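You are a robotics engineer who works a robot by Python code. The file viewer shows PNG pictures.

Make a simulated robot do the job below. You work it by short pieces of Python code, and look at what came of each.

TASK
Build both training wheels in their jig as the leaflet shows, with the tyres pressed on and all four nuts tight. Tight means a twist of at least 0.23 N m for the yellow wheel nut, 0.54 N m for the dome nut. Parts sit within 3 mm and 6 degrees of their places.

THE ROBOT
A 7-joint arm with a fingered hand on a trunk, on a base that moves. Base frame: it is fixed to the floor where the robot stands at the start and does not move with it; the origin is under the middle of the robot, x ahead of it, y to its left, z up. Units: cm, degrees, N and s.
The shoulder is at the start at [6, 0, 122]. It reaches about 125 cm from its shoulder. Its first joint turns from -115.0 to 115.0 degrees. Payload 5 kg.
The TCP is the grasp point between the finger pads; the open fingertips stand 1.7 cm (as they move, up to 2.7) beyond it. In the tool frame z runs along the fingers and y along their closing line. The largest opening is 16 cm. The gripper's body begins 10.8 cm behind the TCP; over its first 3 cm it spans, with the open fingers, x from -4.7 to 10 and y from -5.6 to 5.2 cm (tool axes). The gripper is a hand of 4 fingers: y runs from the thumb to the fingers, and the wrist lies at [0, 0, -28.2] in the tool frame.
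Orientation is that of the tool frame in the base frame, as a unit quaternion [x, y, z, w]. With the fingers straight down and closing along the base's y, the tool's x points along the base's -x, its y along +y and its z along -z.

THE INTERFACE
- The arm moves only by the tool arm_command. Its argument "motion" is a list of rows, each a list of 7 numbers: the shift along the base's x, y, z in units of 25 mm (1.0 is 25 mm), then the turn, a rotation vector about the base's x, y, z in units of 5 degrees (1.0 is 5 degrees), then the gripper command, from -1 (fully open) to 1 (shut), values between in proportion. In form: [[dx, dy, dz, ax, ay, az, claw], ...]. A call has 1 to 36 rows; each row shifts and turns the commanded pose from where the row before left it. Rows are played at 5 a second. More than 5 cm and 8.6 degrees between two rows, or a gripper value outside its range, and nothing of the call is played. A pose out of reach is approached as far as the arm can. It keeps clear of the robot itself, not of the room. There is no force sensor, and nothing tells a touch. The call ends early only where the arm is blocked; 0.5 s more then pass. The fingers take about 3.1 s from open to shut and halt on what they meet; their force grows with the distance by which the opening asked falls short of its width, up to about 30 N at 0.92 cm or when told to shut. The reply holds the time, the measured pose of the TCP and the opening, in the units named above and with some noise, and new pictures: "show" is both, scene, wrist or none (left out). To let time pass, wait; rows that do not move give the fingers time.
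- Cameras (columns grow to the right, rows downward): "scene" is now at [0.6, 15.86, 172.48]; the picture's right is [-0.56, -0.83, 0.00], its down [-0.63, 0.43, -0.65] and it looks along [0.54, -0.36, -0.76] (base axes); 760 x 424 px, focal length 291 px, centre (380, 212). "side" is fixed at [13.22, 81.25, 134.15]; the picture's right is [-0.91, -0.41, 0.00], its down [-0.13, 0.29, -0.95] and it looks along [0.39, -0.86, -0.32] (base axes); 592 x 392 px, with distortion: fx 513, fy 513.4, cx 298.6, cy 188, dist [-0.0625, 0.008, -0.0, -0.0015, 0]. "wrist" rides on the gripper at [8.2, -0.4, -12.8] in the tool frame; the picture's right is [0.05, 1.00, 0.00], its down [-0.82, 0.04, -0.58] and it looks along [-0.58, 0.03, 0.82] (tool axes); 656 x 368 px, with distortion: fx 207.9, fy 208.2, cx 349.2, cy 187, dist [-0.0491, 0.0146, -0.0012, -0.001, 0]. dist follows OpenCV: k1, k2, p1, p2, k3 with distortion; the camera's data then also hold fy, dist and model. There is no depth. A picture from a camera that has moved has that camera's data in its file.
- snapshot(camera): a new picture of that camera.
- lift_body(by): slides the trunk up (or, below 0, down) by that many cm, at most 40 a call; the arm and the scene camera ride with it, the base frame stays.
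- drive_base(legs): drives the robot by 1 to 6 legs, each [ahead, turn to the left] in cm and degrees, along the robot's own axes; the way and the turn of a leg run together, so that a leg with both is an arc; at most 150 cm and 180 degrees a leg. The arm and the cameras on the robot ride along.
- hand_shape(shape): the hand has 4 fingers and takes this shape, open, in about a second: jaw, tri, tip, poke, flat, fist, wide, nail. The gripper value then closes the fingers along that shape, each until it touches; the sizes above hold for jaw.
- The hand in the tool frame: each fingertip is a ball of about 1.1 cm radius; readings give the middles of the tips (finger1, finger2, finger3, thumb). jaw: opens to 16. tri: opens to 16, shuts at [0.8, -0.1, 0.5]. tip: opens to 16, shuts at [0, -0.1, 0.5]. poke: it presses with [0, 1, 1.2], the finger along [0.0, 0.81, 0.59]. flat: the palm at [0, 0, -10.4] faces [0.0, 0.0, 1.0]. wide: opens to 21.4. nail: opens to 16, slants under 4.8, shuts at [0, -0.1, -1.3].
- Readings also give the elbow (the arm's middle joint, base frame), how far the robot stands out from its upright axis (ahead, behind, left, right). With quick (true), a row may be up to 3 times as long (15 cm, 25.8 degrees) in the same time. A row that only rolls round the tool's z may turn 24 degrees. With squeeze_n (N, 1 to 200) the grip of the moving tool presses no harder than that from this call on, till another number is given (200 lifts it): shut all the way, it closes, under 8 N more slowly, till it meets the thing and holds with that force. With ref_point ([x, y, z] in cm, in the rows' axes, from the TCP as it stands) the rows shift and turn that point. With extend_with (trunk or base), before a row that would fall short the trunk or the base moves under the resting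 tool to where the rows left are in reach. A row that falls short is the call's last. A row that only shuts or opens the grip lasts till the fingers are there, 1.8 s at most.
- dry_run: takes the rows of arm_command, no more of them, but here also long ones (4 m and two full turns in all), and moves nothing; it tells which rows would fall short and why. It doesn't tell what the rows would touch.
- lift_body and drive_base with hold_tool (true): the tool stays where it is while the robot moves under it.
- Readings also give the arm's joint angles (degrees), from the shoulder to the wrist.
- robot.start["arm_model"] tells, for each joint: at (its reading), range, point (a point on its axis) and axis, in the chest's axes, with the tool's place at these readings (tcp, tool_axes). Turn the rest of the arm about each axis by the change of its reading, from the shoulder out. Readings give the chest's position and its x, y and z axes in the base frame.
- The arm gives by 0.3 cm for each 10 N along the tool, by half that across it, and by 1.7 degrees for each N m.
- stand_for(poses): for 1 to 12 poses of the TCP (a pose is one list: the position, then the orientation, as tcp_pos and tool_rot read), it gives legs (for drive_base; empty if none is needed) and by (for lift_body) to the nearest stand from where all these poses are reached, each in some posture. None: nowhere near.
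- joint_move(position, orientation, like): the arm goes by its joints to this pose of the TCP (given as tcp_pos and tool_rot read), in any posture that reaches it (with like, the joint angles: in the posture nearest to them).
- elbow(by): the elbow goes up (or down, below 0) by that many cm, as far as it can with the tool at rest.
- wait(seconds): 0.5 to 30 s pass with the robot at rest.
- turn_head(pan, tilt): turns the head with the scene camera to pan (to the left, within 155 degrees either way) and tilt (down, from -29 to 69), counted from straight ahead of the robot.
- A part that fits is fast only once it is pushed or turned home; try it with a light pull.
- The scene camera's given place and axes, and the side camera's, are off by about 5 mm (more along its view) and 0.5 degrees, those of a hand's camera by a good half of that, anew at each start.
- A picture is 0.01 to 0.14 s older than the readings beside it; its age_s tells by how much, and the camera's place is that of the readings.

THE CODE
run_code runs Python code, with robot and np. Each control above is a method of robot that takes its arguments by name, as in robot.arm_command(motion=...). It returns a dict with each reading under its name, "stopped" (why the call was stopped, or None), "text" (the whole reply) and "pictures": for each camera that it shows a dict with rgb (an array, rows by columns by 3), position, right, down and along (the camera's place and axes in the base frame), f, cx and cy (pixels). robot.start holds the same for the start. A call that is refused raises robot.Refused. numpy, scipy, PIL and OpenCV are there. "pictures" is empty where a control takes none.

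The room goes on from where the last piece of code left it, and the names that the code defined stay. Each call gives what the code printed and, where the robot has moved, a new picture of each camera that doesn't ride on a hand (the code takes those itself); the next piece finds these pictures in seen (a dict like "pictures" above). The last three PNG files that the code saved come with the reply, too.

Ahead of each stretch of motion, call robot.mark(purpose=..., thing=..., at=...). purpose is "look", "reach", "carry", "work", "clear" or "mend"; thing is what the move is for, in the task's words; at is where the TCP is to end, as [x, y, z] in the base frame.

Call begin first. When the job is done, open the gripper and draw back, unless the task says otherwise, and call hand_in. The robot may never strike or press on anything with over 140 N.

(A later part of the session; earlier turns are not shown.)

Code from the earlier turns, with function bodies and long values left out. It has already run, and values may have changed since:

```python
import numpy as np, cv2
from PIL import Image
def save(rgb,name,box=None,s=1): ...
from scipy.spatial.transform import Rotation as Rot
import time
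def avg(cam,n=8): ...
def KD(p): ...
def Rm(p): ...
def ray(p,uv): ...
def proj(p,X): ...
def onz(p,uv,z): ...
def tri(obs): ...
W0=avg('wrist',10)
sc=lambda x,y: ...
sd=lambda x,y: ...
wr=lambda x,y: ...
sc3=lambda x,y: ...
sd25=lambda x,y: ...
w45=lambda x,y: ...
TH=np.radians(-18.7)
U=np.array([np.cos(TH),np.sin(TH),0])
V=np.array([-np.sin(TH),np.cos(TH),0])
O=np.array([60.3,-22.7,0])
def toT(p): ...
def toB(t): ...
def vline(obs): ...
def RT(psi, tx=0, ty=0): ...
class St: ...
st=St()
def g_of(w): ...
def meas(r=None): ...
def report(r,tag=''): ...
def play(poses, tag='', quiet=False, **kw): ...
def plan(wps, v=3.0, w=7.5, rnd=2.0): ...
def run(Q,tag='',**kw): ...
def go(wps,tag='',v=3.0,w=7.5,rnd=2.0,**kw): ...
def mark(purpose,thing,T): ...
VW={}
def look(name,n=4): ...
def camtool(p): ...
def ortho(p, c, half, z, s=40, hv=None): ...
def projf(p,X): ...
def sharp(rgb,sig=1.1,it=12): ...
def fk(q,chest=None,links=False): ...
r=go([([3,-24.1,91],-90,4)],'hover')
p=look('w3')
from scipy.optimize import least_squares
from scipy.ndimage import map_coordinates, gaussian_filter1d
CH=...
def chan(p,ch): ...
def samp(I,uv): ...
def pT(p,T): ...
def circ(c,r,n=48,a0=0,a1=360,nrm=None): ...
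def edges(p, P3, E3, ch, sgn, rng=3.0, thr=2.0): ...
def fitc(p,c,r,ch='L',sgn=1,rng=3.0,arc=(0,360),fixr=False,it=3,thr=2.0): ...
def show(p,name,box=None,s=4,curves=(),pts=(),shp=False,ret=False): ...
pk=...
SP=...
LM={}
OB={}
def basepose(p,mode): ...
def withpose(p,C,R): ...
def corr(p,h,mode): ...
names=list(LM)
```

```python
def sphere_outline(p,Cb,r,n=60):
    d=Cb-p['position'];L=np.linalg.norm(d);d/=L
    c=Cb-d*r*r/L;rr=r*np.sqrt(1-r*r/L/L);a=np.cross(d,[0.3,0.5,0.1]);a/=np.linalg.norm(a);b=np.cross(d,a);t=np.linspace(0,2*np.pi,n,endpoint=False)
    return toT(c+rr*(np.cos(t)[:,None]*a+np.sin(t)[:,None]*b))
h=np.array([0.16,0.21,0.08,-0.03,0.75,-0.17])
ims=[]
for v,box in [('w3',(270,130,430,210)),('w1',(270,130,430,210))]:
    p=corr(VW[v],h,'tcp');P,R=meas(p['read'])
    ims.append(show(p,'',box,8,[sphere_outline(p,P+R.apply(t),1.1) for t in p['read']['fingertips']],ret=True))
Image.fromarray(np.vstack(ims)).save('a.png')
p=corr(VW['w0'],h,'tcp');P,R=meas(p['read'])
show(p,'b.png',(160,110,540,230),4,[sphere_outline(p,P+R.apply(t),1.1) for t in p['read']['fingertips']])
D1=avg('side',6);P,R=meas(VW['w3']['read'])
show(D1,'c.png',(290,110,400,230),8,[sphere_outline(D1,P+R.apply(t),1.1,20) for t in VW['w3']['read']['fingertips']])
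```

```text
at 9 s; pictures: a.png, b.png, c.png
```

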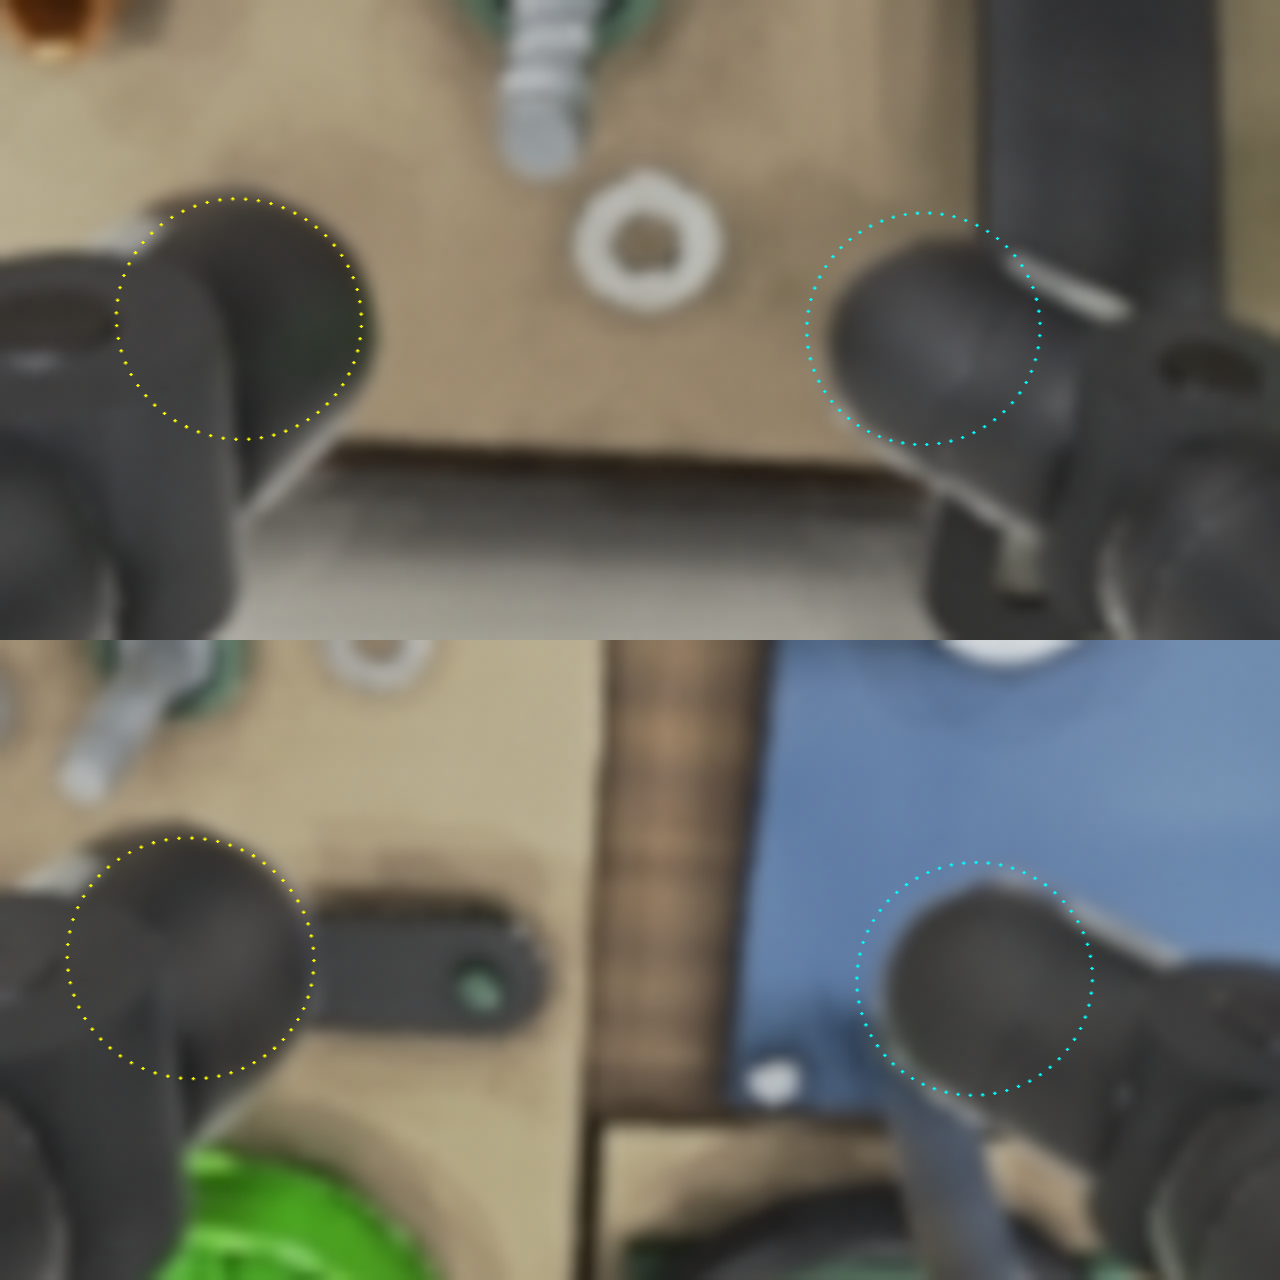

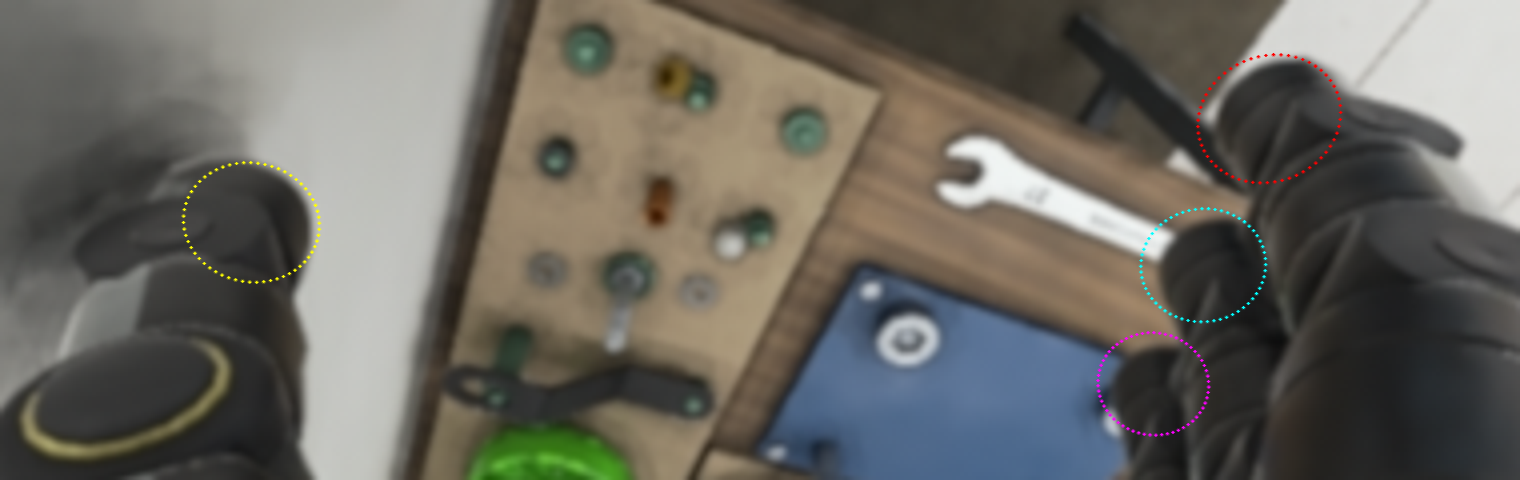

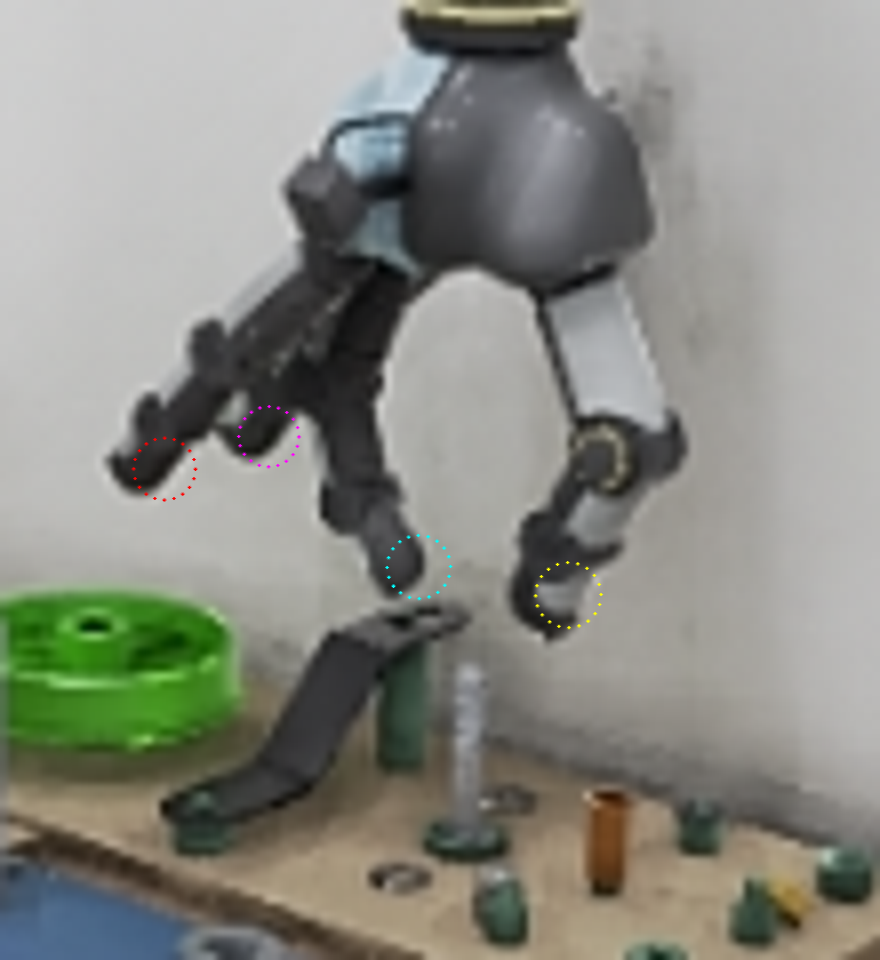

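```python
def grid(im,c,half,hv,s,step=5):
    im=np.ascontiguousarray(np.clip(im,0,255).astype(np.uint8))
    for u in np.arange(np.ceil((c[0]-half)/step)*step,c[0]+half,step):
        y=int(round((c[0]+half-u)*s));cv2.line(im,(0,y),(12,y),(255,0,0),1);cv2.putText(im,'%g'%u,(14,y+4),0,0.45,(255,0,0),1)
        for v in np.arange(np.ceil((c[1]-hv)/step)*step,c[1]+hv,step):
            x=int(round((c[1]+hv-v)*s));cv2.drawMarker(im,(x,y),(255,0,0),cv2.MARKER_CROSS,5,1)
    for v in np.arange(np.ceil((c[1]-hv)/step)*step,c[1]+hv,step):
        x=int(round((c[1]+hv-v)*s));cv2.putText(im,'%g'%v,(x-8,12),0,0.45,(255,0,0),1)
    return im
def top(p,c,half,z,s=20,hv=None,step=5,shp=False):
    hv=hv or half
    if shp: p=dict(p,rgb=sharp(p['rgb']))
    return grid(ortho(p,c,half,z,s,hv),c,half,hv,s,step)
Image.fromarray(top(corr(VW['w1'],h,'tcp'),(7,0),23,81.2,20,37)).save('a.png')
Image.fromarray(top(corr(VW['w3'],h,'tcp'),(7,-23),23,81.2,20,13)).save('b.png')
```

```text
at 9 s; pictures: a.png, b.png
```

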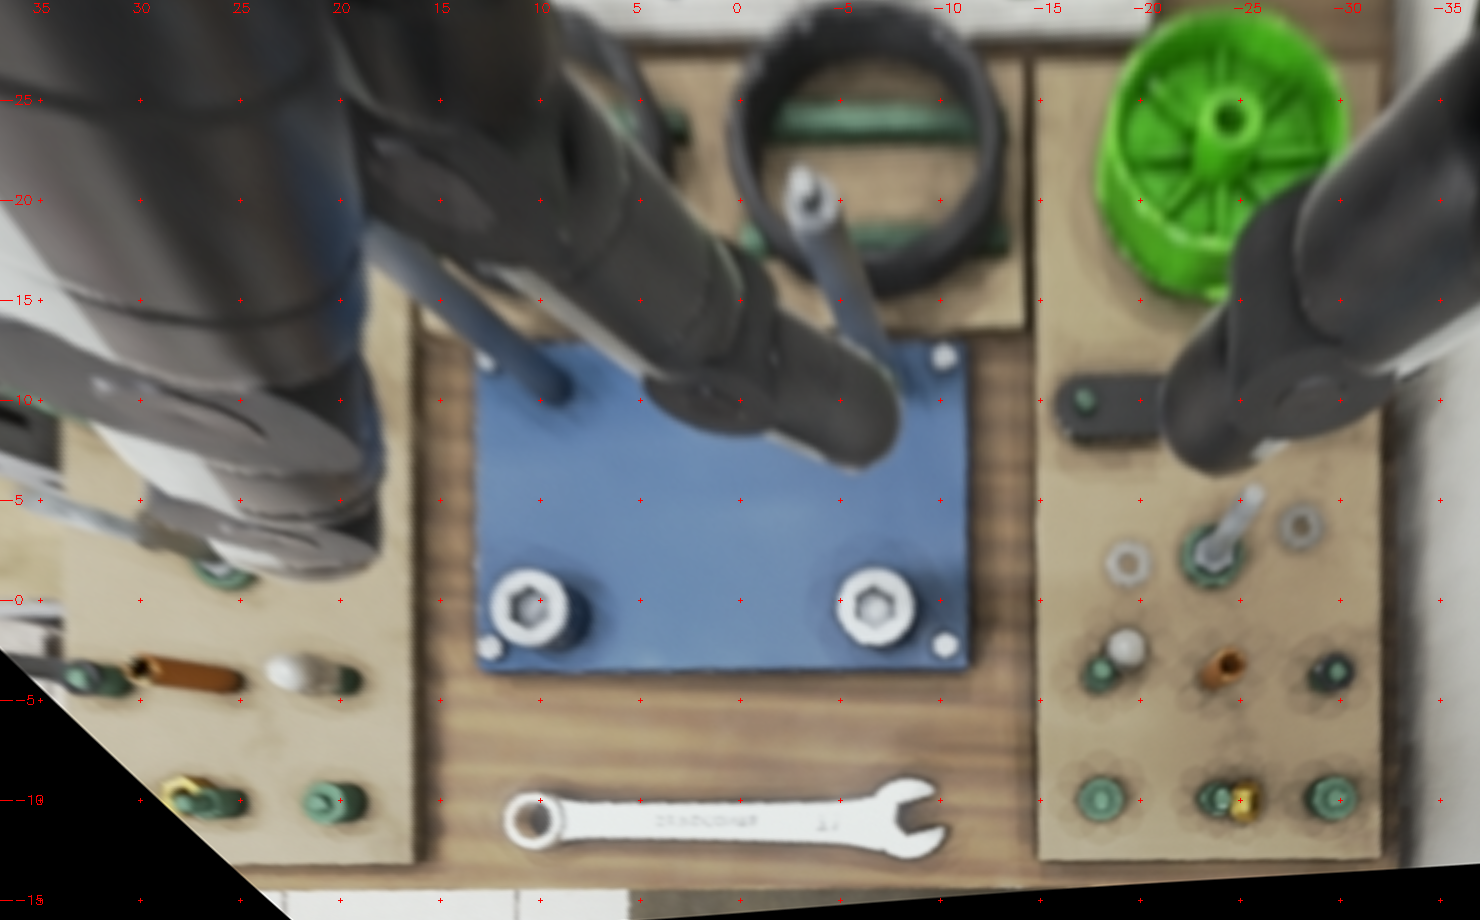

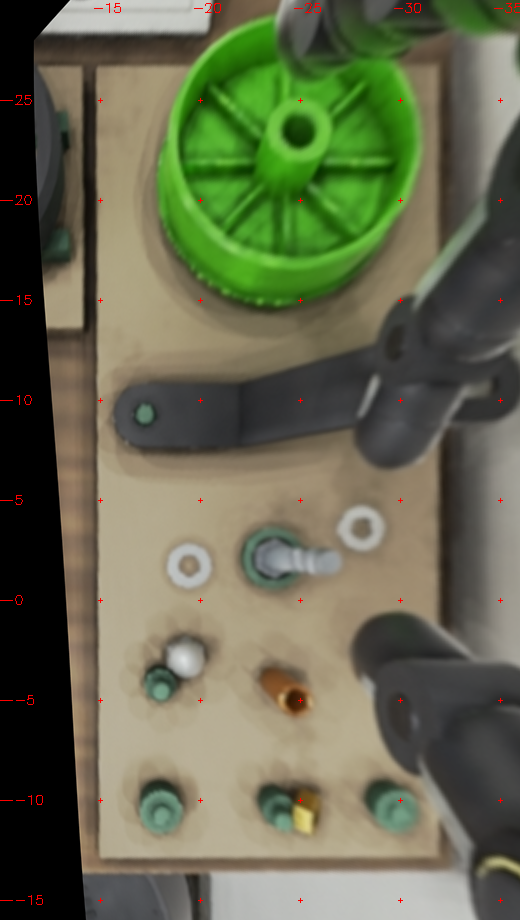

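```python
MP=dict(ou=-0.9,ov=0.6,th=0.0, bu0=-12.0,bu1=27.8,bv0=15.5,bv1=32.7,bz=81.2, mu0=14.4,mv=14.9, ju0=-2.45,ju1=13.3,jv=12.0,jz=81.8,
 sv=8.0,sz=83.35,sr=1.75, cu0=-1.5,cu1=12.5,cv=11.0,cz=81.95,cr=0.54, pu=11.1,pz=91.6,pr=0.9, gu=-9.0,gv0=18.5,gv1=29.8,gz=82.25,gr=1.03, hu=3.0,hv=24.15,hz=81.6,hr=1.55,
 eb=0.0,ej=0.0, rth=1.2,rf=0.95)
def line(a,b,out,n):
    t=np.linspace(0.04,0.96,n)[:,None];return np.array(a)*(1-t)+np.array(b)*t,np.tile(np.array(out,float),(n,1))
def prims(m):
    P={}
    def rect(nm,u0,u1,v0,v1,z,cls,d=1.0):
        nu,nv=int(abs({'b':40,'m':13,'j':16}[nm[0]])/d),int({'b':17,'m':30,'j':24}[nm[0]]/d)
        P[nm+'F']=line([u0,v0,z],[u0,v1,z],[-1,0,0],nv)+(cls,);P[nm+'B']=line([u1,v0,z],[u1,v1,z],[1,0,0],nv)+(cls,)
        P[nm+'R']=line([u0,v0,z],[u1,v0,z],[0,-1,0],nu)+(cls,);P[nm+'L']=line([u0,v1,z],[u1,v1,z],[0,1,0],nu)+(cls,)
    rect('bL',m['bu0'],m['bu1'],m['bv0'],m['bv1'],m['bz'],'board');rect('bR',m['bu0'],m['bu1'],-m['bv1'],-m['bv0'],m['bz'],'board')
    rect('m',m['mu0'],m['bu1'],-m['mv'],m['mv'],m['bz'],'board');rect('j',m['ju0'],m['ju1'],-m['jv'],m['jv'],m['jz'],'jig',0.6)
    for s,S in((1,'L'),(-1,'R')):
        P['sock'+S]=circ([0,s*m['sv'],m['sz']],m['sr'],28)+('sock',)
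        P['scrF'+S]=circ([m['cu0'],s*m['cv'],m['cz']],m['cr'],12)+('scr',);P['scrB'+S]=circ([m['cu1'],s*m['cv'],m['cz']],m['cr'],12)+('scr',)
        P['post'+S]=circ([m['pu'],s*m['sv'],m['pz']],m['pr'],16)+('post',)
        P['pegI'+S]=circ([m['gu'],s*m['gv0'],m['gz']],m['gr'],16)+('peg',);P['pegO'+S]=circ([m['gu'],s*m['gv1'],m['gz']],m['gr'],16)+('peg',)
        P['hold'+S]=circ([m['hu'],s*m['hv'],m['hz']],m['hr'],20)+('peg',)
    R=Rot.from_rotvec([0,0,np.radians(m['th'])]).as_matrix();o=np.array([m['ou'],m['ov'],0])
    return {k:(a@R.T+o,e@R.T,c) for k,(a,e,c) in P.items()}
def cls_ok(cls,ci,co):
    R,G,B=ci.T;L=ci.mean(1);Lo=co.mean(1)
    if cls=='board': return (R>B+12)&(G>B+8)&(R>G-6)&(R<G+32)&(L>85)&(Lo<L-8)&(co[:,0]>co[:,2]+6)&(co[:,0]>co[:,1])
    if cls=='jig': return (B>R+22)&(B>G+10)&(B>70)
    if cls in('sock','scr'): return (L>135)&(abs(R-B)<35)&(Lo<L-25)&(co[:,2]>co[:,0]+8)
    if cls=='post': return (L>110)&(Lo<L-25)&(B>=R-5)
    if cls=='peg': return (G>R+15)&(G>B+3)&(G>85)&(G<B+45)
CC=dict(board=('L',3.0),jig=('B',3.0),sock=('R',8),scr=('R',8),post=('L',5),peg=('G',3))
def detect(p,m,rng=2.0,skip=()):
    out={};rgb=np.asarray(p['rgb'],np.float32)
    for k,(a,e,cls) in prims(m).items():
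        if k in skip: continue
        c=(toB(a)-p['position'])@Rm(p).T
        vis=(c[:,2]>3)&(np.hypot(c[:,0],c[:,1])/np.maximum(c[:,2],1e-3)<1.9)
        if vis.sum()<3: continue
        ch,thr=CC[cls];mm,n,ok,stg=edges(p,a,e,ch,1,rng,thr)
        ci=np.stack([samp(rgb[...,j],mm-n*1.8) for j in range(3)],-1);co=np.stack([samp(rgb[...,j],mm+n*1.5) for j in range(3)],-1)
        ok&=vis&cls_ok(cls,ci,co)&(mm[:,1]<320)
        if ok.sum()>=3: out[k]=(np.where(ok)[0],mm[ok],n[ok])
    return out
def edgeres(p,m,PR,det):
    if not det: return np.zeros(0)
    A=np.vstack([PR[k][0][d[0]] for k,d in det.items()]);M=np.vstack([d[1] for d in det.values()]);N=np.vstack([d[2] for d in det.values()])
    b=np.concatenate([np.full(len(d[0]),{'board':m['eb'],'jig':m['ej']}.get(PR[k][2],0.)) for k,d in det.items()])
    return ((pT(p,A)-M)*N).sum(1)+b
h=np.array([0.16,0.21,0.08,-0.03,0.75,-0.17]);DV={v:np.zeros(6) for v in VW}
def cam(v,mode='tcp',hh=None,dv=None):
    hh=h if hh is None else hh;dv=DV.get(v,np.zeros(6)) if dv is None else dv
    C,R=basepose(VW[v],mode);C=C+R.apply(hh[:3]);R=R*Rot.from_rotvec(hh[3:6],degrees=True)
    return withpose(VW[v],C+dv[0]*U+dv[1]*V+[0,0,dv[2]],Rot.from_rotvec(dv[3]*U+dv[4]*V+[0,0,dv[5]],degrees=True)*R)
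def BA(views,m,hh,mode,rngs=(3,2,1.5),st_=0.06,sr_=0.06,fixed=(),extra=None,DV0=None):
    m=dict(m);keys=[k for k in m if k not in fixed and k not in('rth','rf')];m0=dict(m);dv={v:(np.zeros(6) if DV0 is None else DV0.get(v,np.zeros(6))) for v in views};nk=len(keys)
    for rng in rngs:
        det={v:detect(cam(v,mode,hh,dv[v]),m,rng) for v in views}
        def f(x,split=False):
            mm=dict(m,**dict(zip(keys,x[:nk])));PR=prims(mm);H=x[nk:nk+6];D=x[nk+6:].reshape(-1,6)
            rs=[edgeres(cam(v,mode,H,D[i]),mm,PR,det[v]) for i,v in enumerate(views)]
            if split: return rs
            r=np.concatenate(rs);r=np.sign(r)*np.sqrt(np.log1p((r/0.3)**2))*0.6
            pri=[(x[:nk]-[m0[k] for k in keys])/np.array([0.15 if k in('eb','ej') else 1.5 for k in keys]),H[:3]/0.25,H[3:]/0.4,(D[:,:3]/st_).ravel(),(D[:,3:]/sr_).ravel()]
            if extra: pri.append(extra(mm,H))
            return np.concatenate([r]+pri)
        s=least_squares(f,np.r_[[m[k] for k in keys],hh,np.concatenate([dv[v] for v in views])],max_nfev=12);x=s.x
        m.update(zip(keys,x[:nk]));hh=x[nk:nk+6];dv={v:x[nk+6+6*i:nk+12+6*i] for i,v in enumerate(views)}
    rs=f(x,True);cov=np.linalg.inv(s.jac.T@s.jac);sd_=np.sqrt(np.diag(cov))
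    print(mode,'cost %.1f'%s.cost,'h',hh,'sd',sd_[nk:nk+6])
    for v,r in zip(views,rs): print('  ',v,len(r),'med %.2f'%np.median(abs(r)),'dv',dv[v])
    return m,hh,dv,det
t0=time.time()
for mode,h0 in(('cam',np.array([0.16,0.21,0.25,-0.01,0.42,-0.25])),('tcp',h)):
    m0=dict(MP,ov=MP['ov']-(0.35 if mode=='cam' else 0))
    m1,h1,dv1,det=BA(['w0','w1','w2','w3'],m0,h0,mode)
    print({k:round(float(v),2) for k,v in m1.items()})
print(time.time()-t0)
p=cam('w1','tcp',h1,dv1['w1']);show(p,'a.png',(190,0,656,270),3.2,[np.vstack([d[1] for d in det['w1'].values()])])
```

```text
cam cost 65.8 h [ 0.21  0.25  0.16  0.02  0.38 -0.13] sd [0.08 0.15 0.2  0.06 0.15 0.23]
   w0 305 med 0.13 dv [ 0.01  0.02 -0.03 -0.    0.    0.02]
   w1 404 med 0.13 dv [-0.01 -0.    0.09 -0.02  0.01  0.07]
   w2 264 med 0.13 dv [-0.01 -0.01 -0.   -0.   -0.02  0.01]
   w3 128 med 0.14 dv [ 0.01 -0.01 -0.05 -0.   -0.01 -0.09]
{'ou': -0.9, 'ov': 0.34, 'th': -0.02, 'bu0': -11.99, 'bu1': 27.55, 'bv0': 15.51, 'bv1': 32.55, 'bz': 81.17, 'mu0': 14.52, 'mv': 14.82, 'ju0': -2.51, 'ju1': 13.53, 'jv': 12.06, 'jz': 81.46, 'sv': 8.0, 'sz': 83.3, 'sr': 1.75, 'cu0': -1.48, 'cu1': 12.5, 'cv': 11.01, 'cz': 81.91, 'cr': 0.54, 'pu': 11.09, 'pz': 91.61, 'pr': 0.9, 'gu': -8.99, 'gv0': 18.52, 'gv1': 29.71, 'gz': 82.36, 'gr': 0.97, 'hu': 3.04, 'hv': 24.25, 'hz': 81.5, 'hr': 1.51, 'eb': 0.14, 'ej': -0.13, 'rth': 1.2, 'rf': 0.95}
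tcp cost 64.9 h [ 0.29  0.21  0.11  0.02  0.55 -0.31] sd [0.08 0.15 0.2  0.06 0.15 0.23]
   w0 302 med 0.14 dv [-0.04  0.02  0.01 -0.    0.01  0.05]
   w1 402 med 0.12 dv [ 0.04  0.   -0.1  -0.01  0.03 -0.04]
   w2 265 med 0.12 dv [-0.02 -0.02  0.04 -0.02 -0.01  0.  ]
   w3 129 med 0.14 dv [ 0.02  0.    0.04 -0.01 -0.02  0.  ]
{'ou': -0.99, 'ov': 0.67, 'th': 0.24, 'bu0': -12.05, 'bu1': 27.69, 'bv0': 15.6, 'bv1': 32.72, 'bz': 81.09, 'mu0': 14.6, 'mv': 14.91, 'ju0': -2.52, 'ju1': 13.61, 'jv': 12.13, 'jz': 81.37, 'sv': 8.05, 'sz': 83.23, 'sr': 1.76, 'cu0': -1.49, 'cu1': 12.57, 'cv': 11.07, 'cz': 81.83, 'cr': 0.54, 'pu': 11.15, 'pz': 91.57, 'pr': 0.9, 'gu': -9.03, 'gv0': 18.62, 'gv1': 29.86, 'gz': 82.29, 'gr': 0.98, 'hu': 3.04, 'hv': 24.35, 'hz': 81.5, 'hr': 1.51, 'eb': 0.14, 'ej': -0.14, 'rth': 1.2, 'rf': 0.95}
26.002611875534058
at 9 s; pictures: a.png
```

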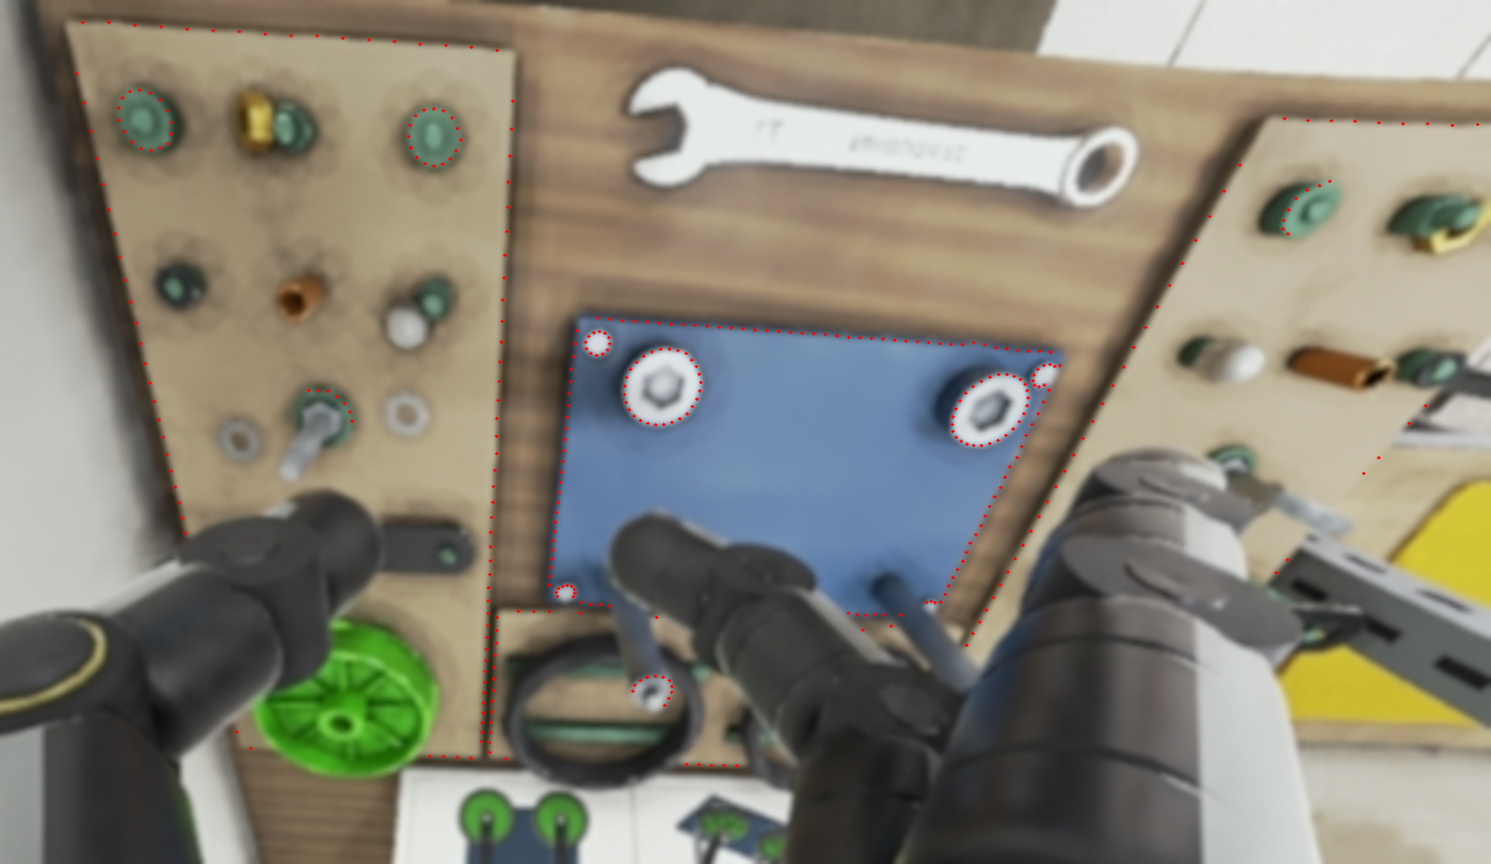

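```python
def toolcam(hh):
    R=Rot.from_rotvec([-28.1,-26.75,84.05],degrees=True);C=np.array([8.2,-.45,-12.8])+R.apply(hh[:3]);R=R*Rot.from_rotvec(hh[3:6],degrees=True)
    return withpose({k:W0[k] for k in('f','fy','cx','cy','dist')},C,R)
def tipedges(p,uv0,r0,a0,a1):
    I=chan(p,'L');a=np.radians(np.linspace(a0,a1,16));n=np.stack([np.cos(a),-np.sin(a)],-1);s=np.arange(r0-4,r0+4,.1)
    pr=samp(I,np.array(uv0)+s[None,:,None]*n[:,None,:]);d=np.gradient(pr,s,axis=1);k=d.argmax(1);ok=(k>0)&(k<len(s)-1)&(d.max(1)>6)
    return (np.array(uv0)+s[k][:,None]*n)[ok]
tc=toolcam(h);TE=[]
for v in ['w1','w2','w3']:
    ft=np.array(VW[v]['read']['fingertips'])
    e=tipedges(VW[v],projf(tc,ft[3])[0]+[0,-0.5],16.5,-35,105);TE.append((v,'t',ft[3],e))
    e=tipedges(VW[v],projf(tc,ft[1])[0]+[1,1],12.5,95,215);TE.append((v,'f',ft[1],e))
ft=np.array(VW['w0']['read']['fingertips'])
TE.append(('w0','t',ft[3],tipedges(VW['w0'],projf(tc,ft[3])[0]+[-2,0],15,-10,80)))
for j in (0,1,2): TE.append(('w0','f',ft[j],tipedges(VW['w0'],projf(tc,ft[j])[0]+[1,1],13,100,170)))
for v,k,c,e in TE:
    if len(e)<6: print(v,k,'few');continue
    D=np.array([ray(tc,q) for q in e]);n_=np.linalg.lstsq(D,np.ones(len(D)),rcond=None)[0];ang=np.arccos(1/np.linalg.norm(n_));n_/=np.linalg.norm(n_)
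    x=tc['position']+n_*((c[2]-tc['position'][2])/n_[2]);L=np.linalg.norm(x-tc['position'])
    print(v,k,len(e),'centre',x,'read',c,'r %.2f'%(L*np.sin(ang)),'rms px %.2f'%(np.std(np.arccos(D@n_))*208))
show(VW['w0'],'a.png',(160,110,540,230),4,[t[3] for t in TE if t[0]=='w0'])
show(VW['w3'],'b.png',(270,130,430,210),8,[t[3] for t in TE if t[0]=='w3'],shp=True)
```

```text
w1 t 14 centre [-0.13 -4.05  0.38] read [ 0.   -3.78  0.38] r 1.33 rms px 0.26
w1 f 16 centre [-0.06  3.66  0.65] read [0.03 3.52 0.65] r 0.94 rms px 0.12
w2 t 16 centre [-0.11 -3.69  0.4 ] read [ 0.03 -3.66  0.4 ] r 1.29 rms px 0.17
w2 f 15 centre [-0.16  3.5   0.66] read [0.01 3.25 0.66] r 0.96 rms px 0.12
w3 t 16 centre [-0.09 -3.39  0.39] read [ 0.01 -3.34  0.39] r 1.26 rms px 0.15
w3 f 16 centre [-0.16  3.17  0.79] read [0.03 3.05 0.79] r 0.98 rms px 0.19
w0 t 16 centre [-0.09 -9.31  0.55] read [-0.03 -9.06  0.55] r 1.17 rms px 0.03
w0 f 16 centre [2.86 9.67 0.73] read [2.98 9.12 0.73] r 1.25 rms px 0.04
w0 f 16 centre [-0.27  9.56  0.65] read [-0.01  9.    0.65] r 1.20 rms px 0.08
w0 f 16 centre [-3.37  9.46  0.63] read [-3.01  9.02  0.63] r 1.12 rms px 0.15
at 9 s; pictures: a.png, b.png
```

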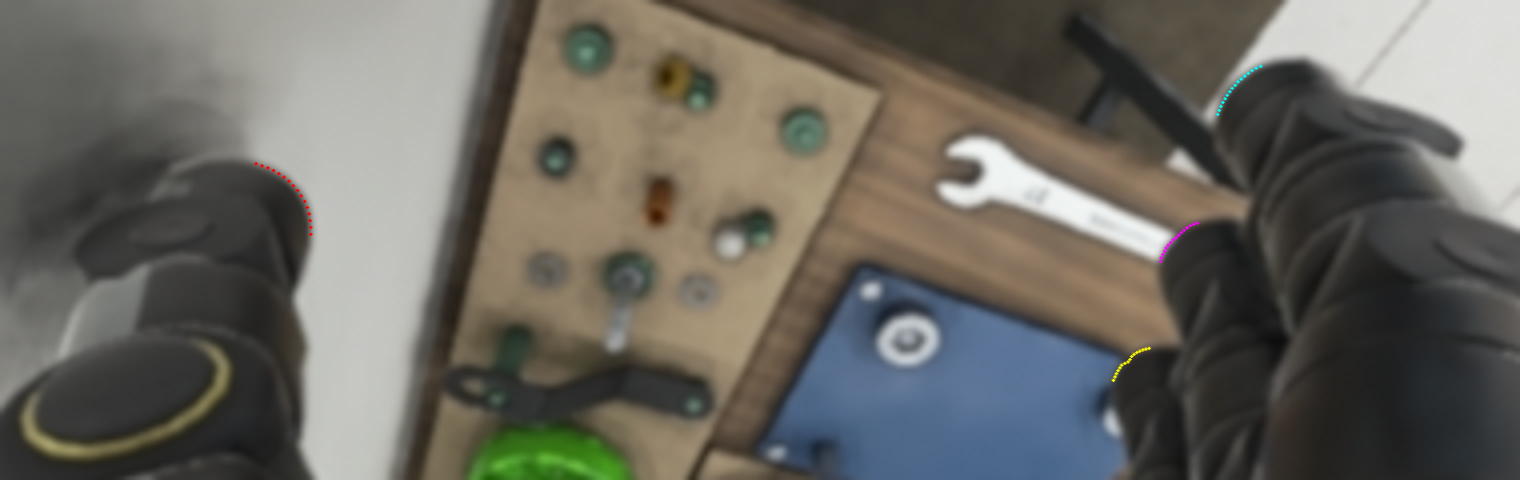

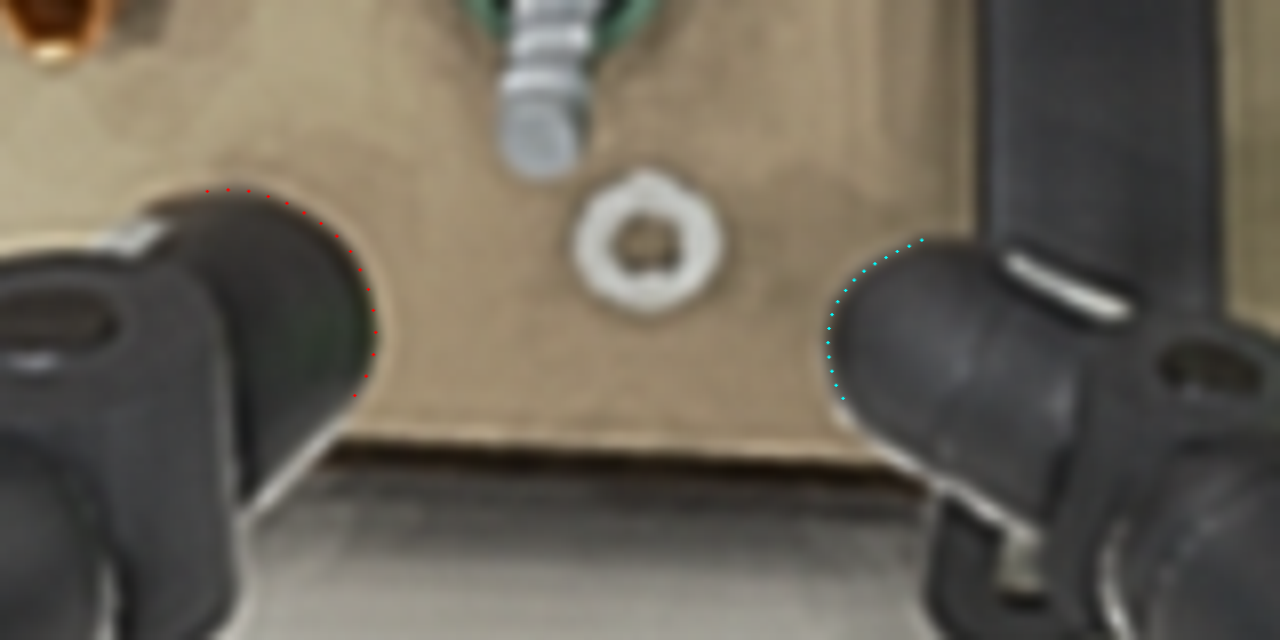

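```python
TEu=[t for t in TE if len(t[3])>10]
def tipres(mm,H):
    tc=toolcam(H);out=[]
    for v,k,c,e in TEu:
        K,D=KD(tc);xy=UND[id(e)];Dn=np.c_[xy,np.ones(len(xy))]@Rm(tc);Dn/=np.linalg.norm(Dn,axis=1,keepdims=True)
        d=c-tc['position'];dist=np.linalg.norm(np.cross(Dn,d),axis=1)
        out.append((dist-(mm['qth'] if k=='t' else mm['qf']))/0.07/np.sqrt(len(e)/2))
    return np.concatenate(out)
UND={id(t[3]):cv2.undistortPoints(t[3].reshape(-1,1,2),*KD(W0)).reshape(-1,2) for t in TEu}
m0=dict(m1,qth=1.2,qf=0.95,sv=8.0,cv=11.0,cu0=-1.5,cu1=12.5,gu=-9.0,bu0=-12.0,hu=3.0)
FIX=('sv','cv','cu0','cu1','gu','bu0','hu')
MP,h,dv1,det=BA(['w0','w1','w2','w3'],m0,h1,'tcp',rngs=(2,1.5),st_=0.12,sr_=0.08,fixed=FIX,extra=tipres);DV.update(dv1)
print({k:round(float(v),2) for k,v in MP.items()});print(tipres(MP,h).std(),toolcam(h)['position'])
def M2T(x):
    return Rot.from_rotvec([0,0,np.radians(MP['th'])]).apply(np.array(x,float))+[MP['ou'],MP['ov'],0]
def T2M(x):
    return Rot.from_rotvec([0,0,-np.radians(MP['th'])]).apply(np.array(x,float)-[MP['ou'],MP['ov'],0])
def toolpose(p):
    tc=toolcam(h);Rc=Rot.from_matrix(Rm(p).T);Rt=Rc*Rot.from_matrix(Rm(tc).T).inv();return p['position']-Rt.apply(tc['position']),Rt
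for v in ['w1','w2','w3']:
    P,R=toolpose(cam(v));print(v,'vision',toT(P),'read',toT(meas(VW[v]['read'])[0]),'cmd',toT(VW[v]['cmd'][0]))
x,e=tri([(cam('w1'),np.array([270+(85+.5)/8-.5,130+(778-640+.5)/8-.5])),(cam('w3'),np.array([270+541/8-.5,130+142/8-.5])),(cam('w2'),np.array([663,324])/2-.5)]);print('bolt top',toT(x),e,M2T([3,-MP['hv'],0]))
ims=[top(cam(v),(2,-23.6),2.5,81.85,90,step=1,shp=True) for v in('w1','w2','w3')]+[top(cam(v),(-1,-7.4),2.5,MP['sz'],90,step=1,shp=True) for v in('w0','w1','w2')]
Image.fromarray(np.vstack([np.hstack(ims[:3]),np.hstack(ims[3:])])).save('a.png')
```

```text
tcp cost 71.8 h [ 0.27  0.13  0.38  0.03  0.36 -0.03] sd [0.07 0.04 0.09 0.06 0.15 0.2 ]
   w0 303 med 0.11 dv [-0.05  0.1  -0.01 -0.01  0.    0.05]
   w1 404 med 0.11 dv [ 0.04 -0.03 -0.11 -0.03  0.04 -0.04]
   w2 264 med 0.10 dv [-0.02 -0.04  0.05 -0.03 -0.02  0.01]
   w3 128 med 0.13 dv [ 0.02 -0.03  0.08 -0.03 -0.02  0.  ]
{'ou': -0.86, 'ov': 0.49, 'th': -0.11, 'bu0': -12.0, 'bu1': 27.54, 'bv0': 15.51, 'bv1': 32.55, 'bz': 80.97, 'mu0': 14.53, 'mv': 14.82, 'ju0': -2.53, 'ju1': 13.54, 'jv': 12.07, 'jz': 81.26, 'sv': 8.0, 'sz': 83.1, 'sr': 1.75, 'cu0': -1.5, 'cu1': 12.5, 'cv': 11.0, 'cz': 81.7, 'cr': 0.54, 'pu': 11.09, 'pz': 91.41, 'pr': 0.9, 'gu': -9.0, 'gv0': 18.52, 'gv1': 29.7, 'gz': 82.17, 'gr': 0.97, 'hu': 3.0, 'hv': 24.22, 'hz': 81.4, 'hr': 1.5, 'eb': 0.17, 'ej': -0.21, 'rth': 1.2, 'rf': 0.95, 'qth': 1.22, 'qf': 0.88}
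0.3239879603224884 [  7.89  -0.16 -12.56]
w1 vision [ -2.11 -15.02 100.89] read [ -2.14 -14.98 101.01] cmd [ -2. -15. 101.]
w2 vision [  0.84 -19.87  96.43] read [  0.85 -19.82  96.37] cmd [  1.  -20.   96.5]
w3 vision [  2.81 -24.22  91.06] read [  2.78 -24.19  90.98] cmd [  3.  -24.1  91. ]
bolt top [  2.1  -23.65  87.55] [array([-0.1, -0. ]), array([-0.1, -0. ]), array([0.2, 0. ])] [  2.1  -23.73   0.  ]
at 9 s; pictures: a.png
```

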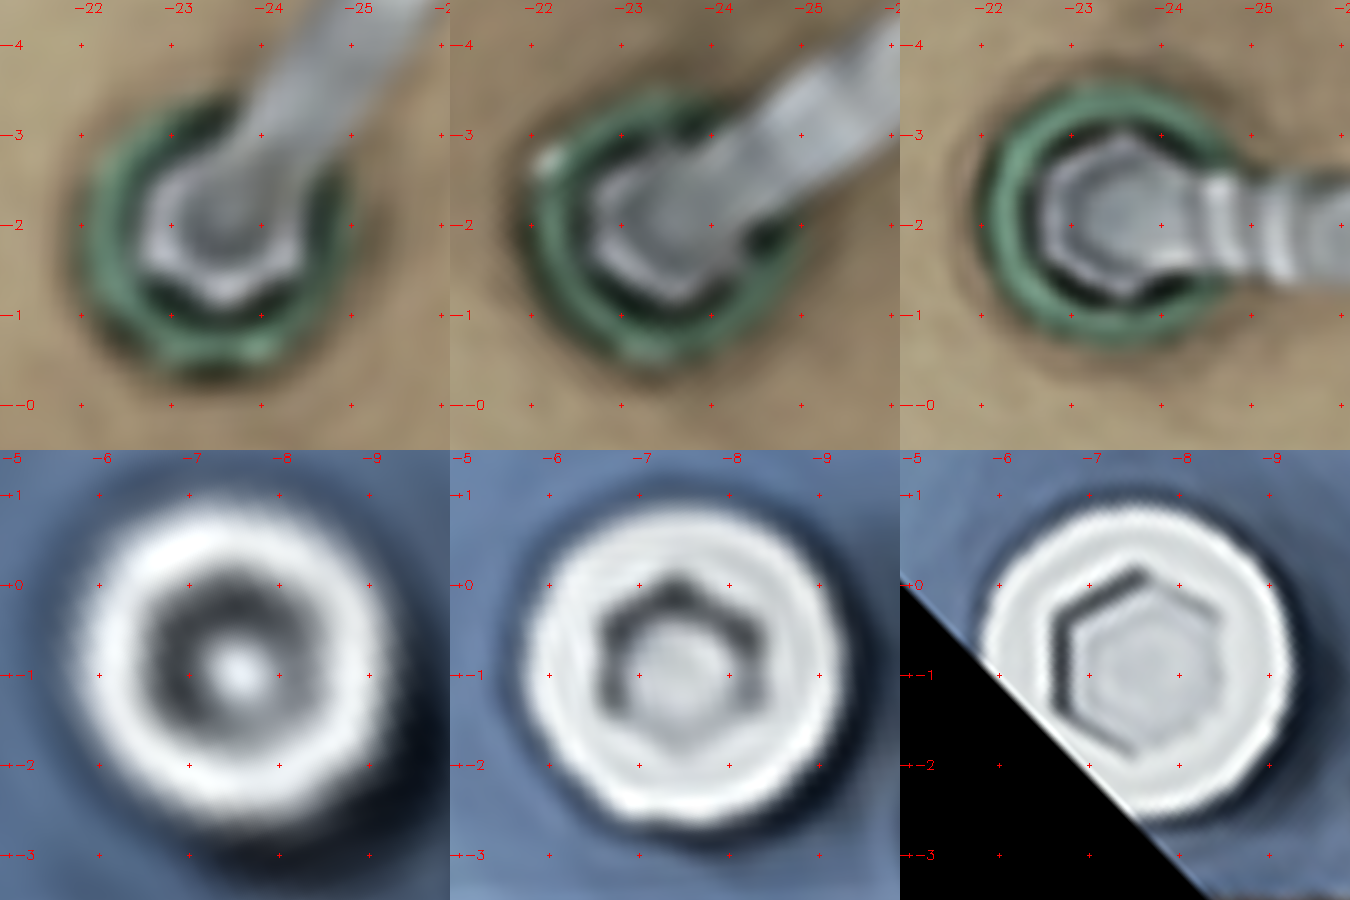

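```python
def recentre():
    global O,TH,U,V
    O=toB(np.array([MP['ou'],MP['ov'],0.]));TH+=np.radians(MP['th']);st.psi-=MP['th'];U=np.array([np.cos(TH),np.sin(TH),0]);V=np.array([-np.sin(TH),np.cos(TH),0]);MP.update(ou=0.,ov=0.,th=0.)
recentre()
def loc(name,n=4,new=True,verbose=True,sr_=0.1):
    if new: look(name,n)
    dv=np.zeros(6);PR=prims(MP)
    for rng in(3.5,2,1.5):
        det=detect(cam(name,dv=dv),MP,rng)
        def f(x):
            r=edgeres(cam(name,dv=x),MP,PR,det);return np.r_[np.sign(r)*np.sqrt(np.log1p((r/0.3)**2))*0.6,x[:3]/0.15,x[3:]/sr_]
        s=least_squares(f,dv,max_nfev=15);dv=s.x
    DV[name]=dv;p=cam(name);r=edgeres(p,MP,PR,det);P,R=toolpose(p);Pc,Rc=VW[name]['cmd']
    sd_=np.sqrt(np.diag(np.linalg.inv(s.jac.T@s.jac)))
    p['P'],p['R']=P,R;p['det']=det;e=np.degrees((R*Rc.inv()).as_rotvec())
    if new: st.off=toT(P)-toT(Pc)
    if verbose: print(' loc',name,'n',len(r),'med %.2f'%(np.median(abs(r)) if len(r) else -1),'dv',dv,'sd',sd_[:3],'tool',toT(P),'off',toT(P)-toT(Pc),'roff',np.array([e@U,e@V,e[2]]))
    return p
def intool(p,T): return p['R'].inv().apply(toB(np.array(T,float))-p['P'])
def fromtool(p,x): return toT(p['P']+p['R'].apply(x))
def tdir(psi,x,tilt=(0,0)):
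    d=RT(psi,*tilt).apply(x);return np.array([d@U,d@V,d[2]])
p=loc('w3',new=False);st.off=toT(p['P'])-toT(st.P)
bR=np.array([3.0,-24.17,86.4])
tgt=bR-tdir(-90,[0,-0.12,0])-st.off
go([(tgt+[0,0,2.5],-90,3.2),(tgt,-90,3.0)],'down',v=2)
p=loc('w4');print(st.last['fingertips'],intool(p,bR))
show(p,'a.png',(250,90,450,230),6,[np.array([[3,-24.17,z] for z in np.arange(81.6,87.6,.5)])])
```

```text
loc w3 n 129 med 0.13 dv [ 0.02 -0.03  0.08 -0.03 -0.03  0.01] sd [0.04 0.03 0.02] tool [  3.71 -24.7   91.06] off [-0.19 -0.12  0.06] roff [0.29 0.02 0.15]
down t 9.8 T [  3.2  -24.05  86.32] err [-0.11  0.   -0.02] rot [0.32 0.05 0.32] w 3.07 j7 -22.0 
 loc w4 n 101 med 0.12 dv [-0.06 -0.16  0.06 -0.02 -0.05  0.06] sd [0.04 0.03 0.03] tool [  3.16 -24.22  86.38] off [-0.15 -0.17  0.05] roff [ 0.3  -0.    0.38]
[[2.93, 12.34, -1.5], [-0.04, 2.38, 0.63], [-2.87, 12.39, -1.49], [0.03, -2.66, 0.37]] [ 0.05 -0.16 -0.02]
at 10 s; pictures: scene, side, a.png
```

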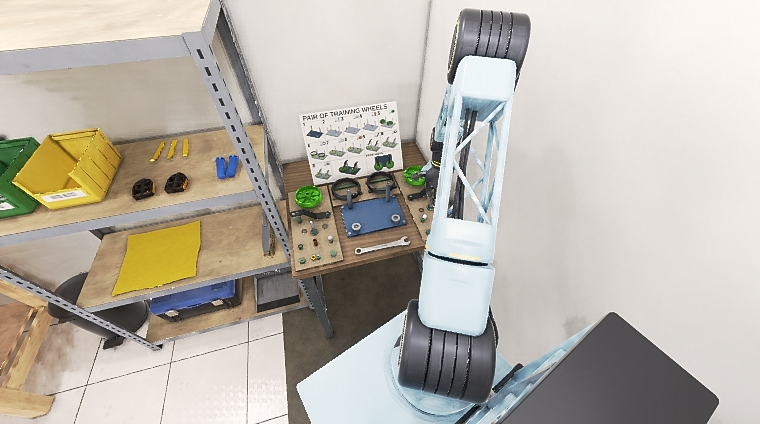

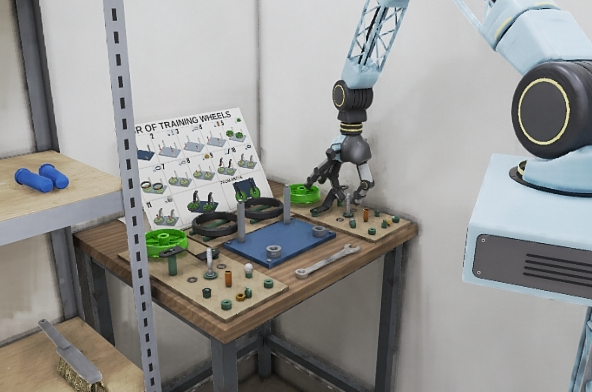

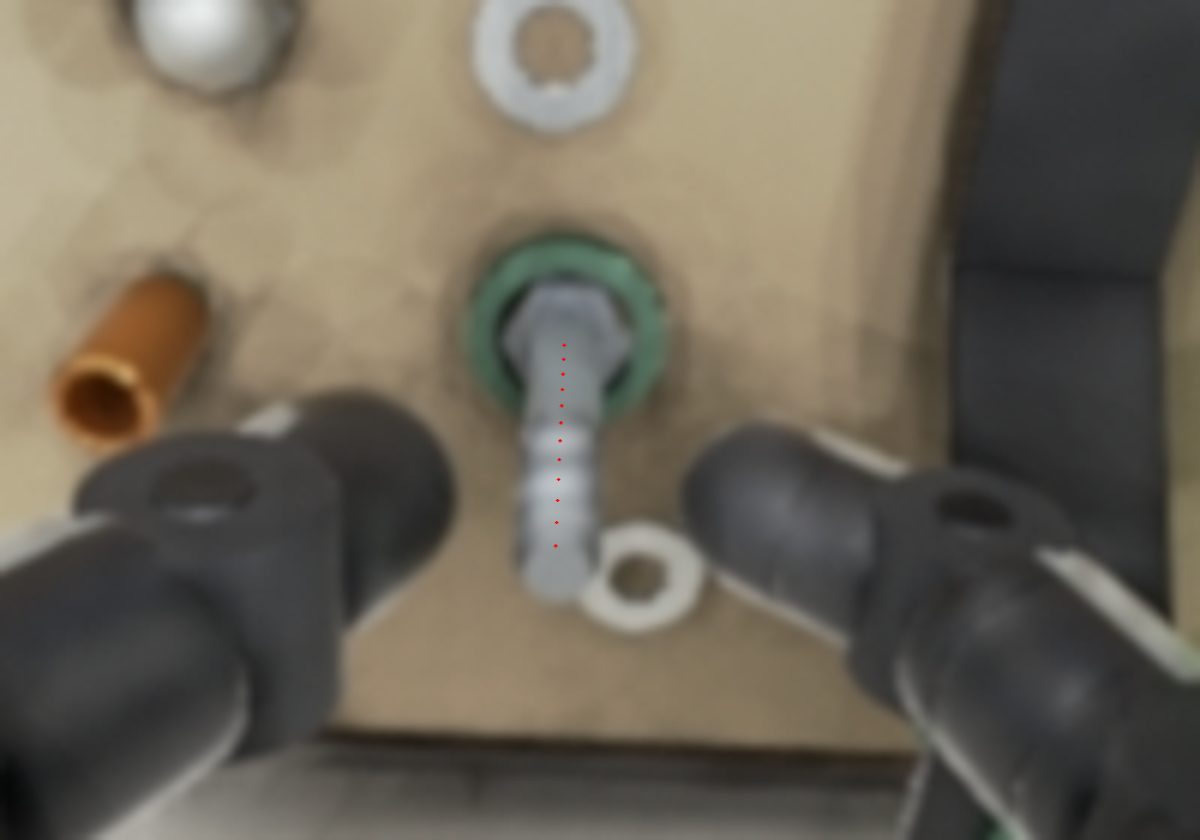

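```python
def grip(w,tag='grip',n=2,**kw):
    g=1.0 if w<=0 else g_of(w)
    r=play([(st.P,st.R,g)]*n,tag,**kw);print('  tips',r['fingertips'][1],r['fingertips'][3]);return r
def here(): return toT(st.P)
def near(p,name,c=(0,0,2),hw=80,hh=60,s=6,curves=(),shp=False,ret=False):
    uv=projf(toolcam(h),c)[0];return show(p,name,(uv[0]-hw,uv[1]-hh,uv[0]+hw,uv[1]+hh),s,curves,shp=shp,ret=ret)
def hexo(c,af,ang=0,n=6):
    a=np.radians(ang+60*np.arange(7));P=np.array(c)+af/np.sqrt(3)*np.stack([np.cos(a),np.sin(a),0*a],-1)
    return np.vstack([P[i]+(P[i+1]-P[i])*t for i in range(6) for t in np.arange(n)/n])
grip(0,squeeze_n=10)
p=loc('w5');bh=intool(p,[3,-24.17,81.6]);bt=intool(p,[3,-24.17,87.55]);print(bh,bt)
a=near(p,'',hw=50,hh=50,curves=[hexo([3,-24.17,81.6],1.7),circ([3,-24.17,87.55],.35,16)[0]],ret=True)
mark('carry','right axle bolt',[0,-8,88])
go([(here()+[0,0,3.5],)],'lift',v=1.5)
p=loc('w6')
b=near(p,'',hw=50,hh=50,curves=[hexo(fromtool(p,bh),1.7),circ(fromtool(p,bt),.35,16)[0]],ret=True)
Image.fromarray(np.hstack([a,b])).save('a.png')
```

```text
grip t 11.9 T [  3.2  -24.05  86.31] err [-0.11  0.   -0.03] rot [0.16 0.03 0.25] w 0.56 j7 -22.0 
  tips [-0.03, 1.02, 0.57] [0.04, -1.6, 0.37]
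 loc w5 n 97 med 0.13 dv [-0.08 -0.15  0.06  0.01 -0.02  0.13] sd [0.04 0.03 0.03] tool [  3.14 -24.2   86.36] off [-0.17 -0.15  0.03] roff [0.17 0.01 0.39]
[ 0.02 -0.14  4.76] [ 0.03 -0.14 -1.19]
lift t 13.0 T [  3.19 -23.96  89.71] err [-0.12  0.09 -0.13] rot [0.16 0.03 0.25] w 0.57 j7 -22.1 
 loc w6 n 117 med 0.12 dv [-0.02 -0.15  0.11  0.02 -0.05  0.15] sd [0.04 0.03 0.02] tool [  3.2  -24.11  89.81] off [-0.11 -0.06 -0.02] roff [ 0.18 -0.02  0.4 ]
at 13 s; pictures: scene, side, a.png
```

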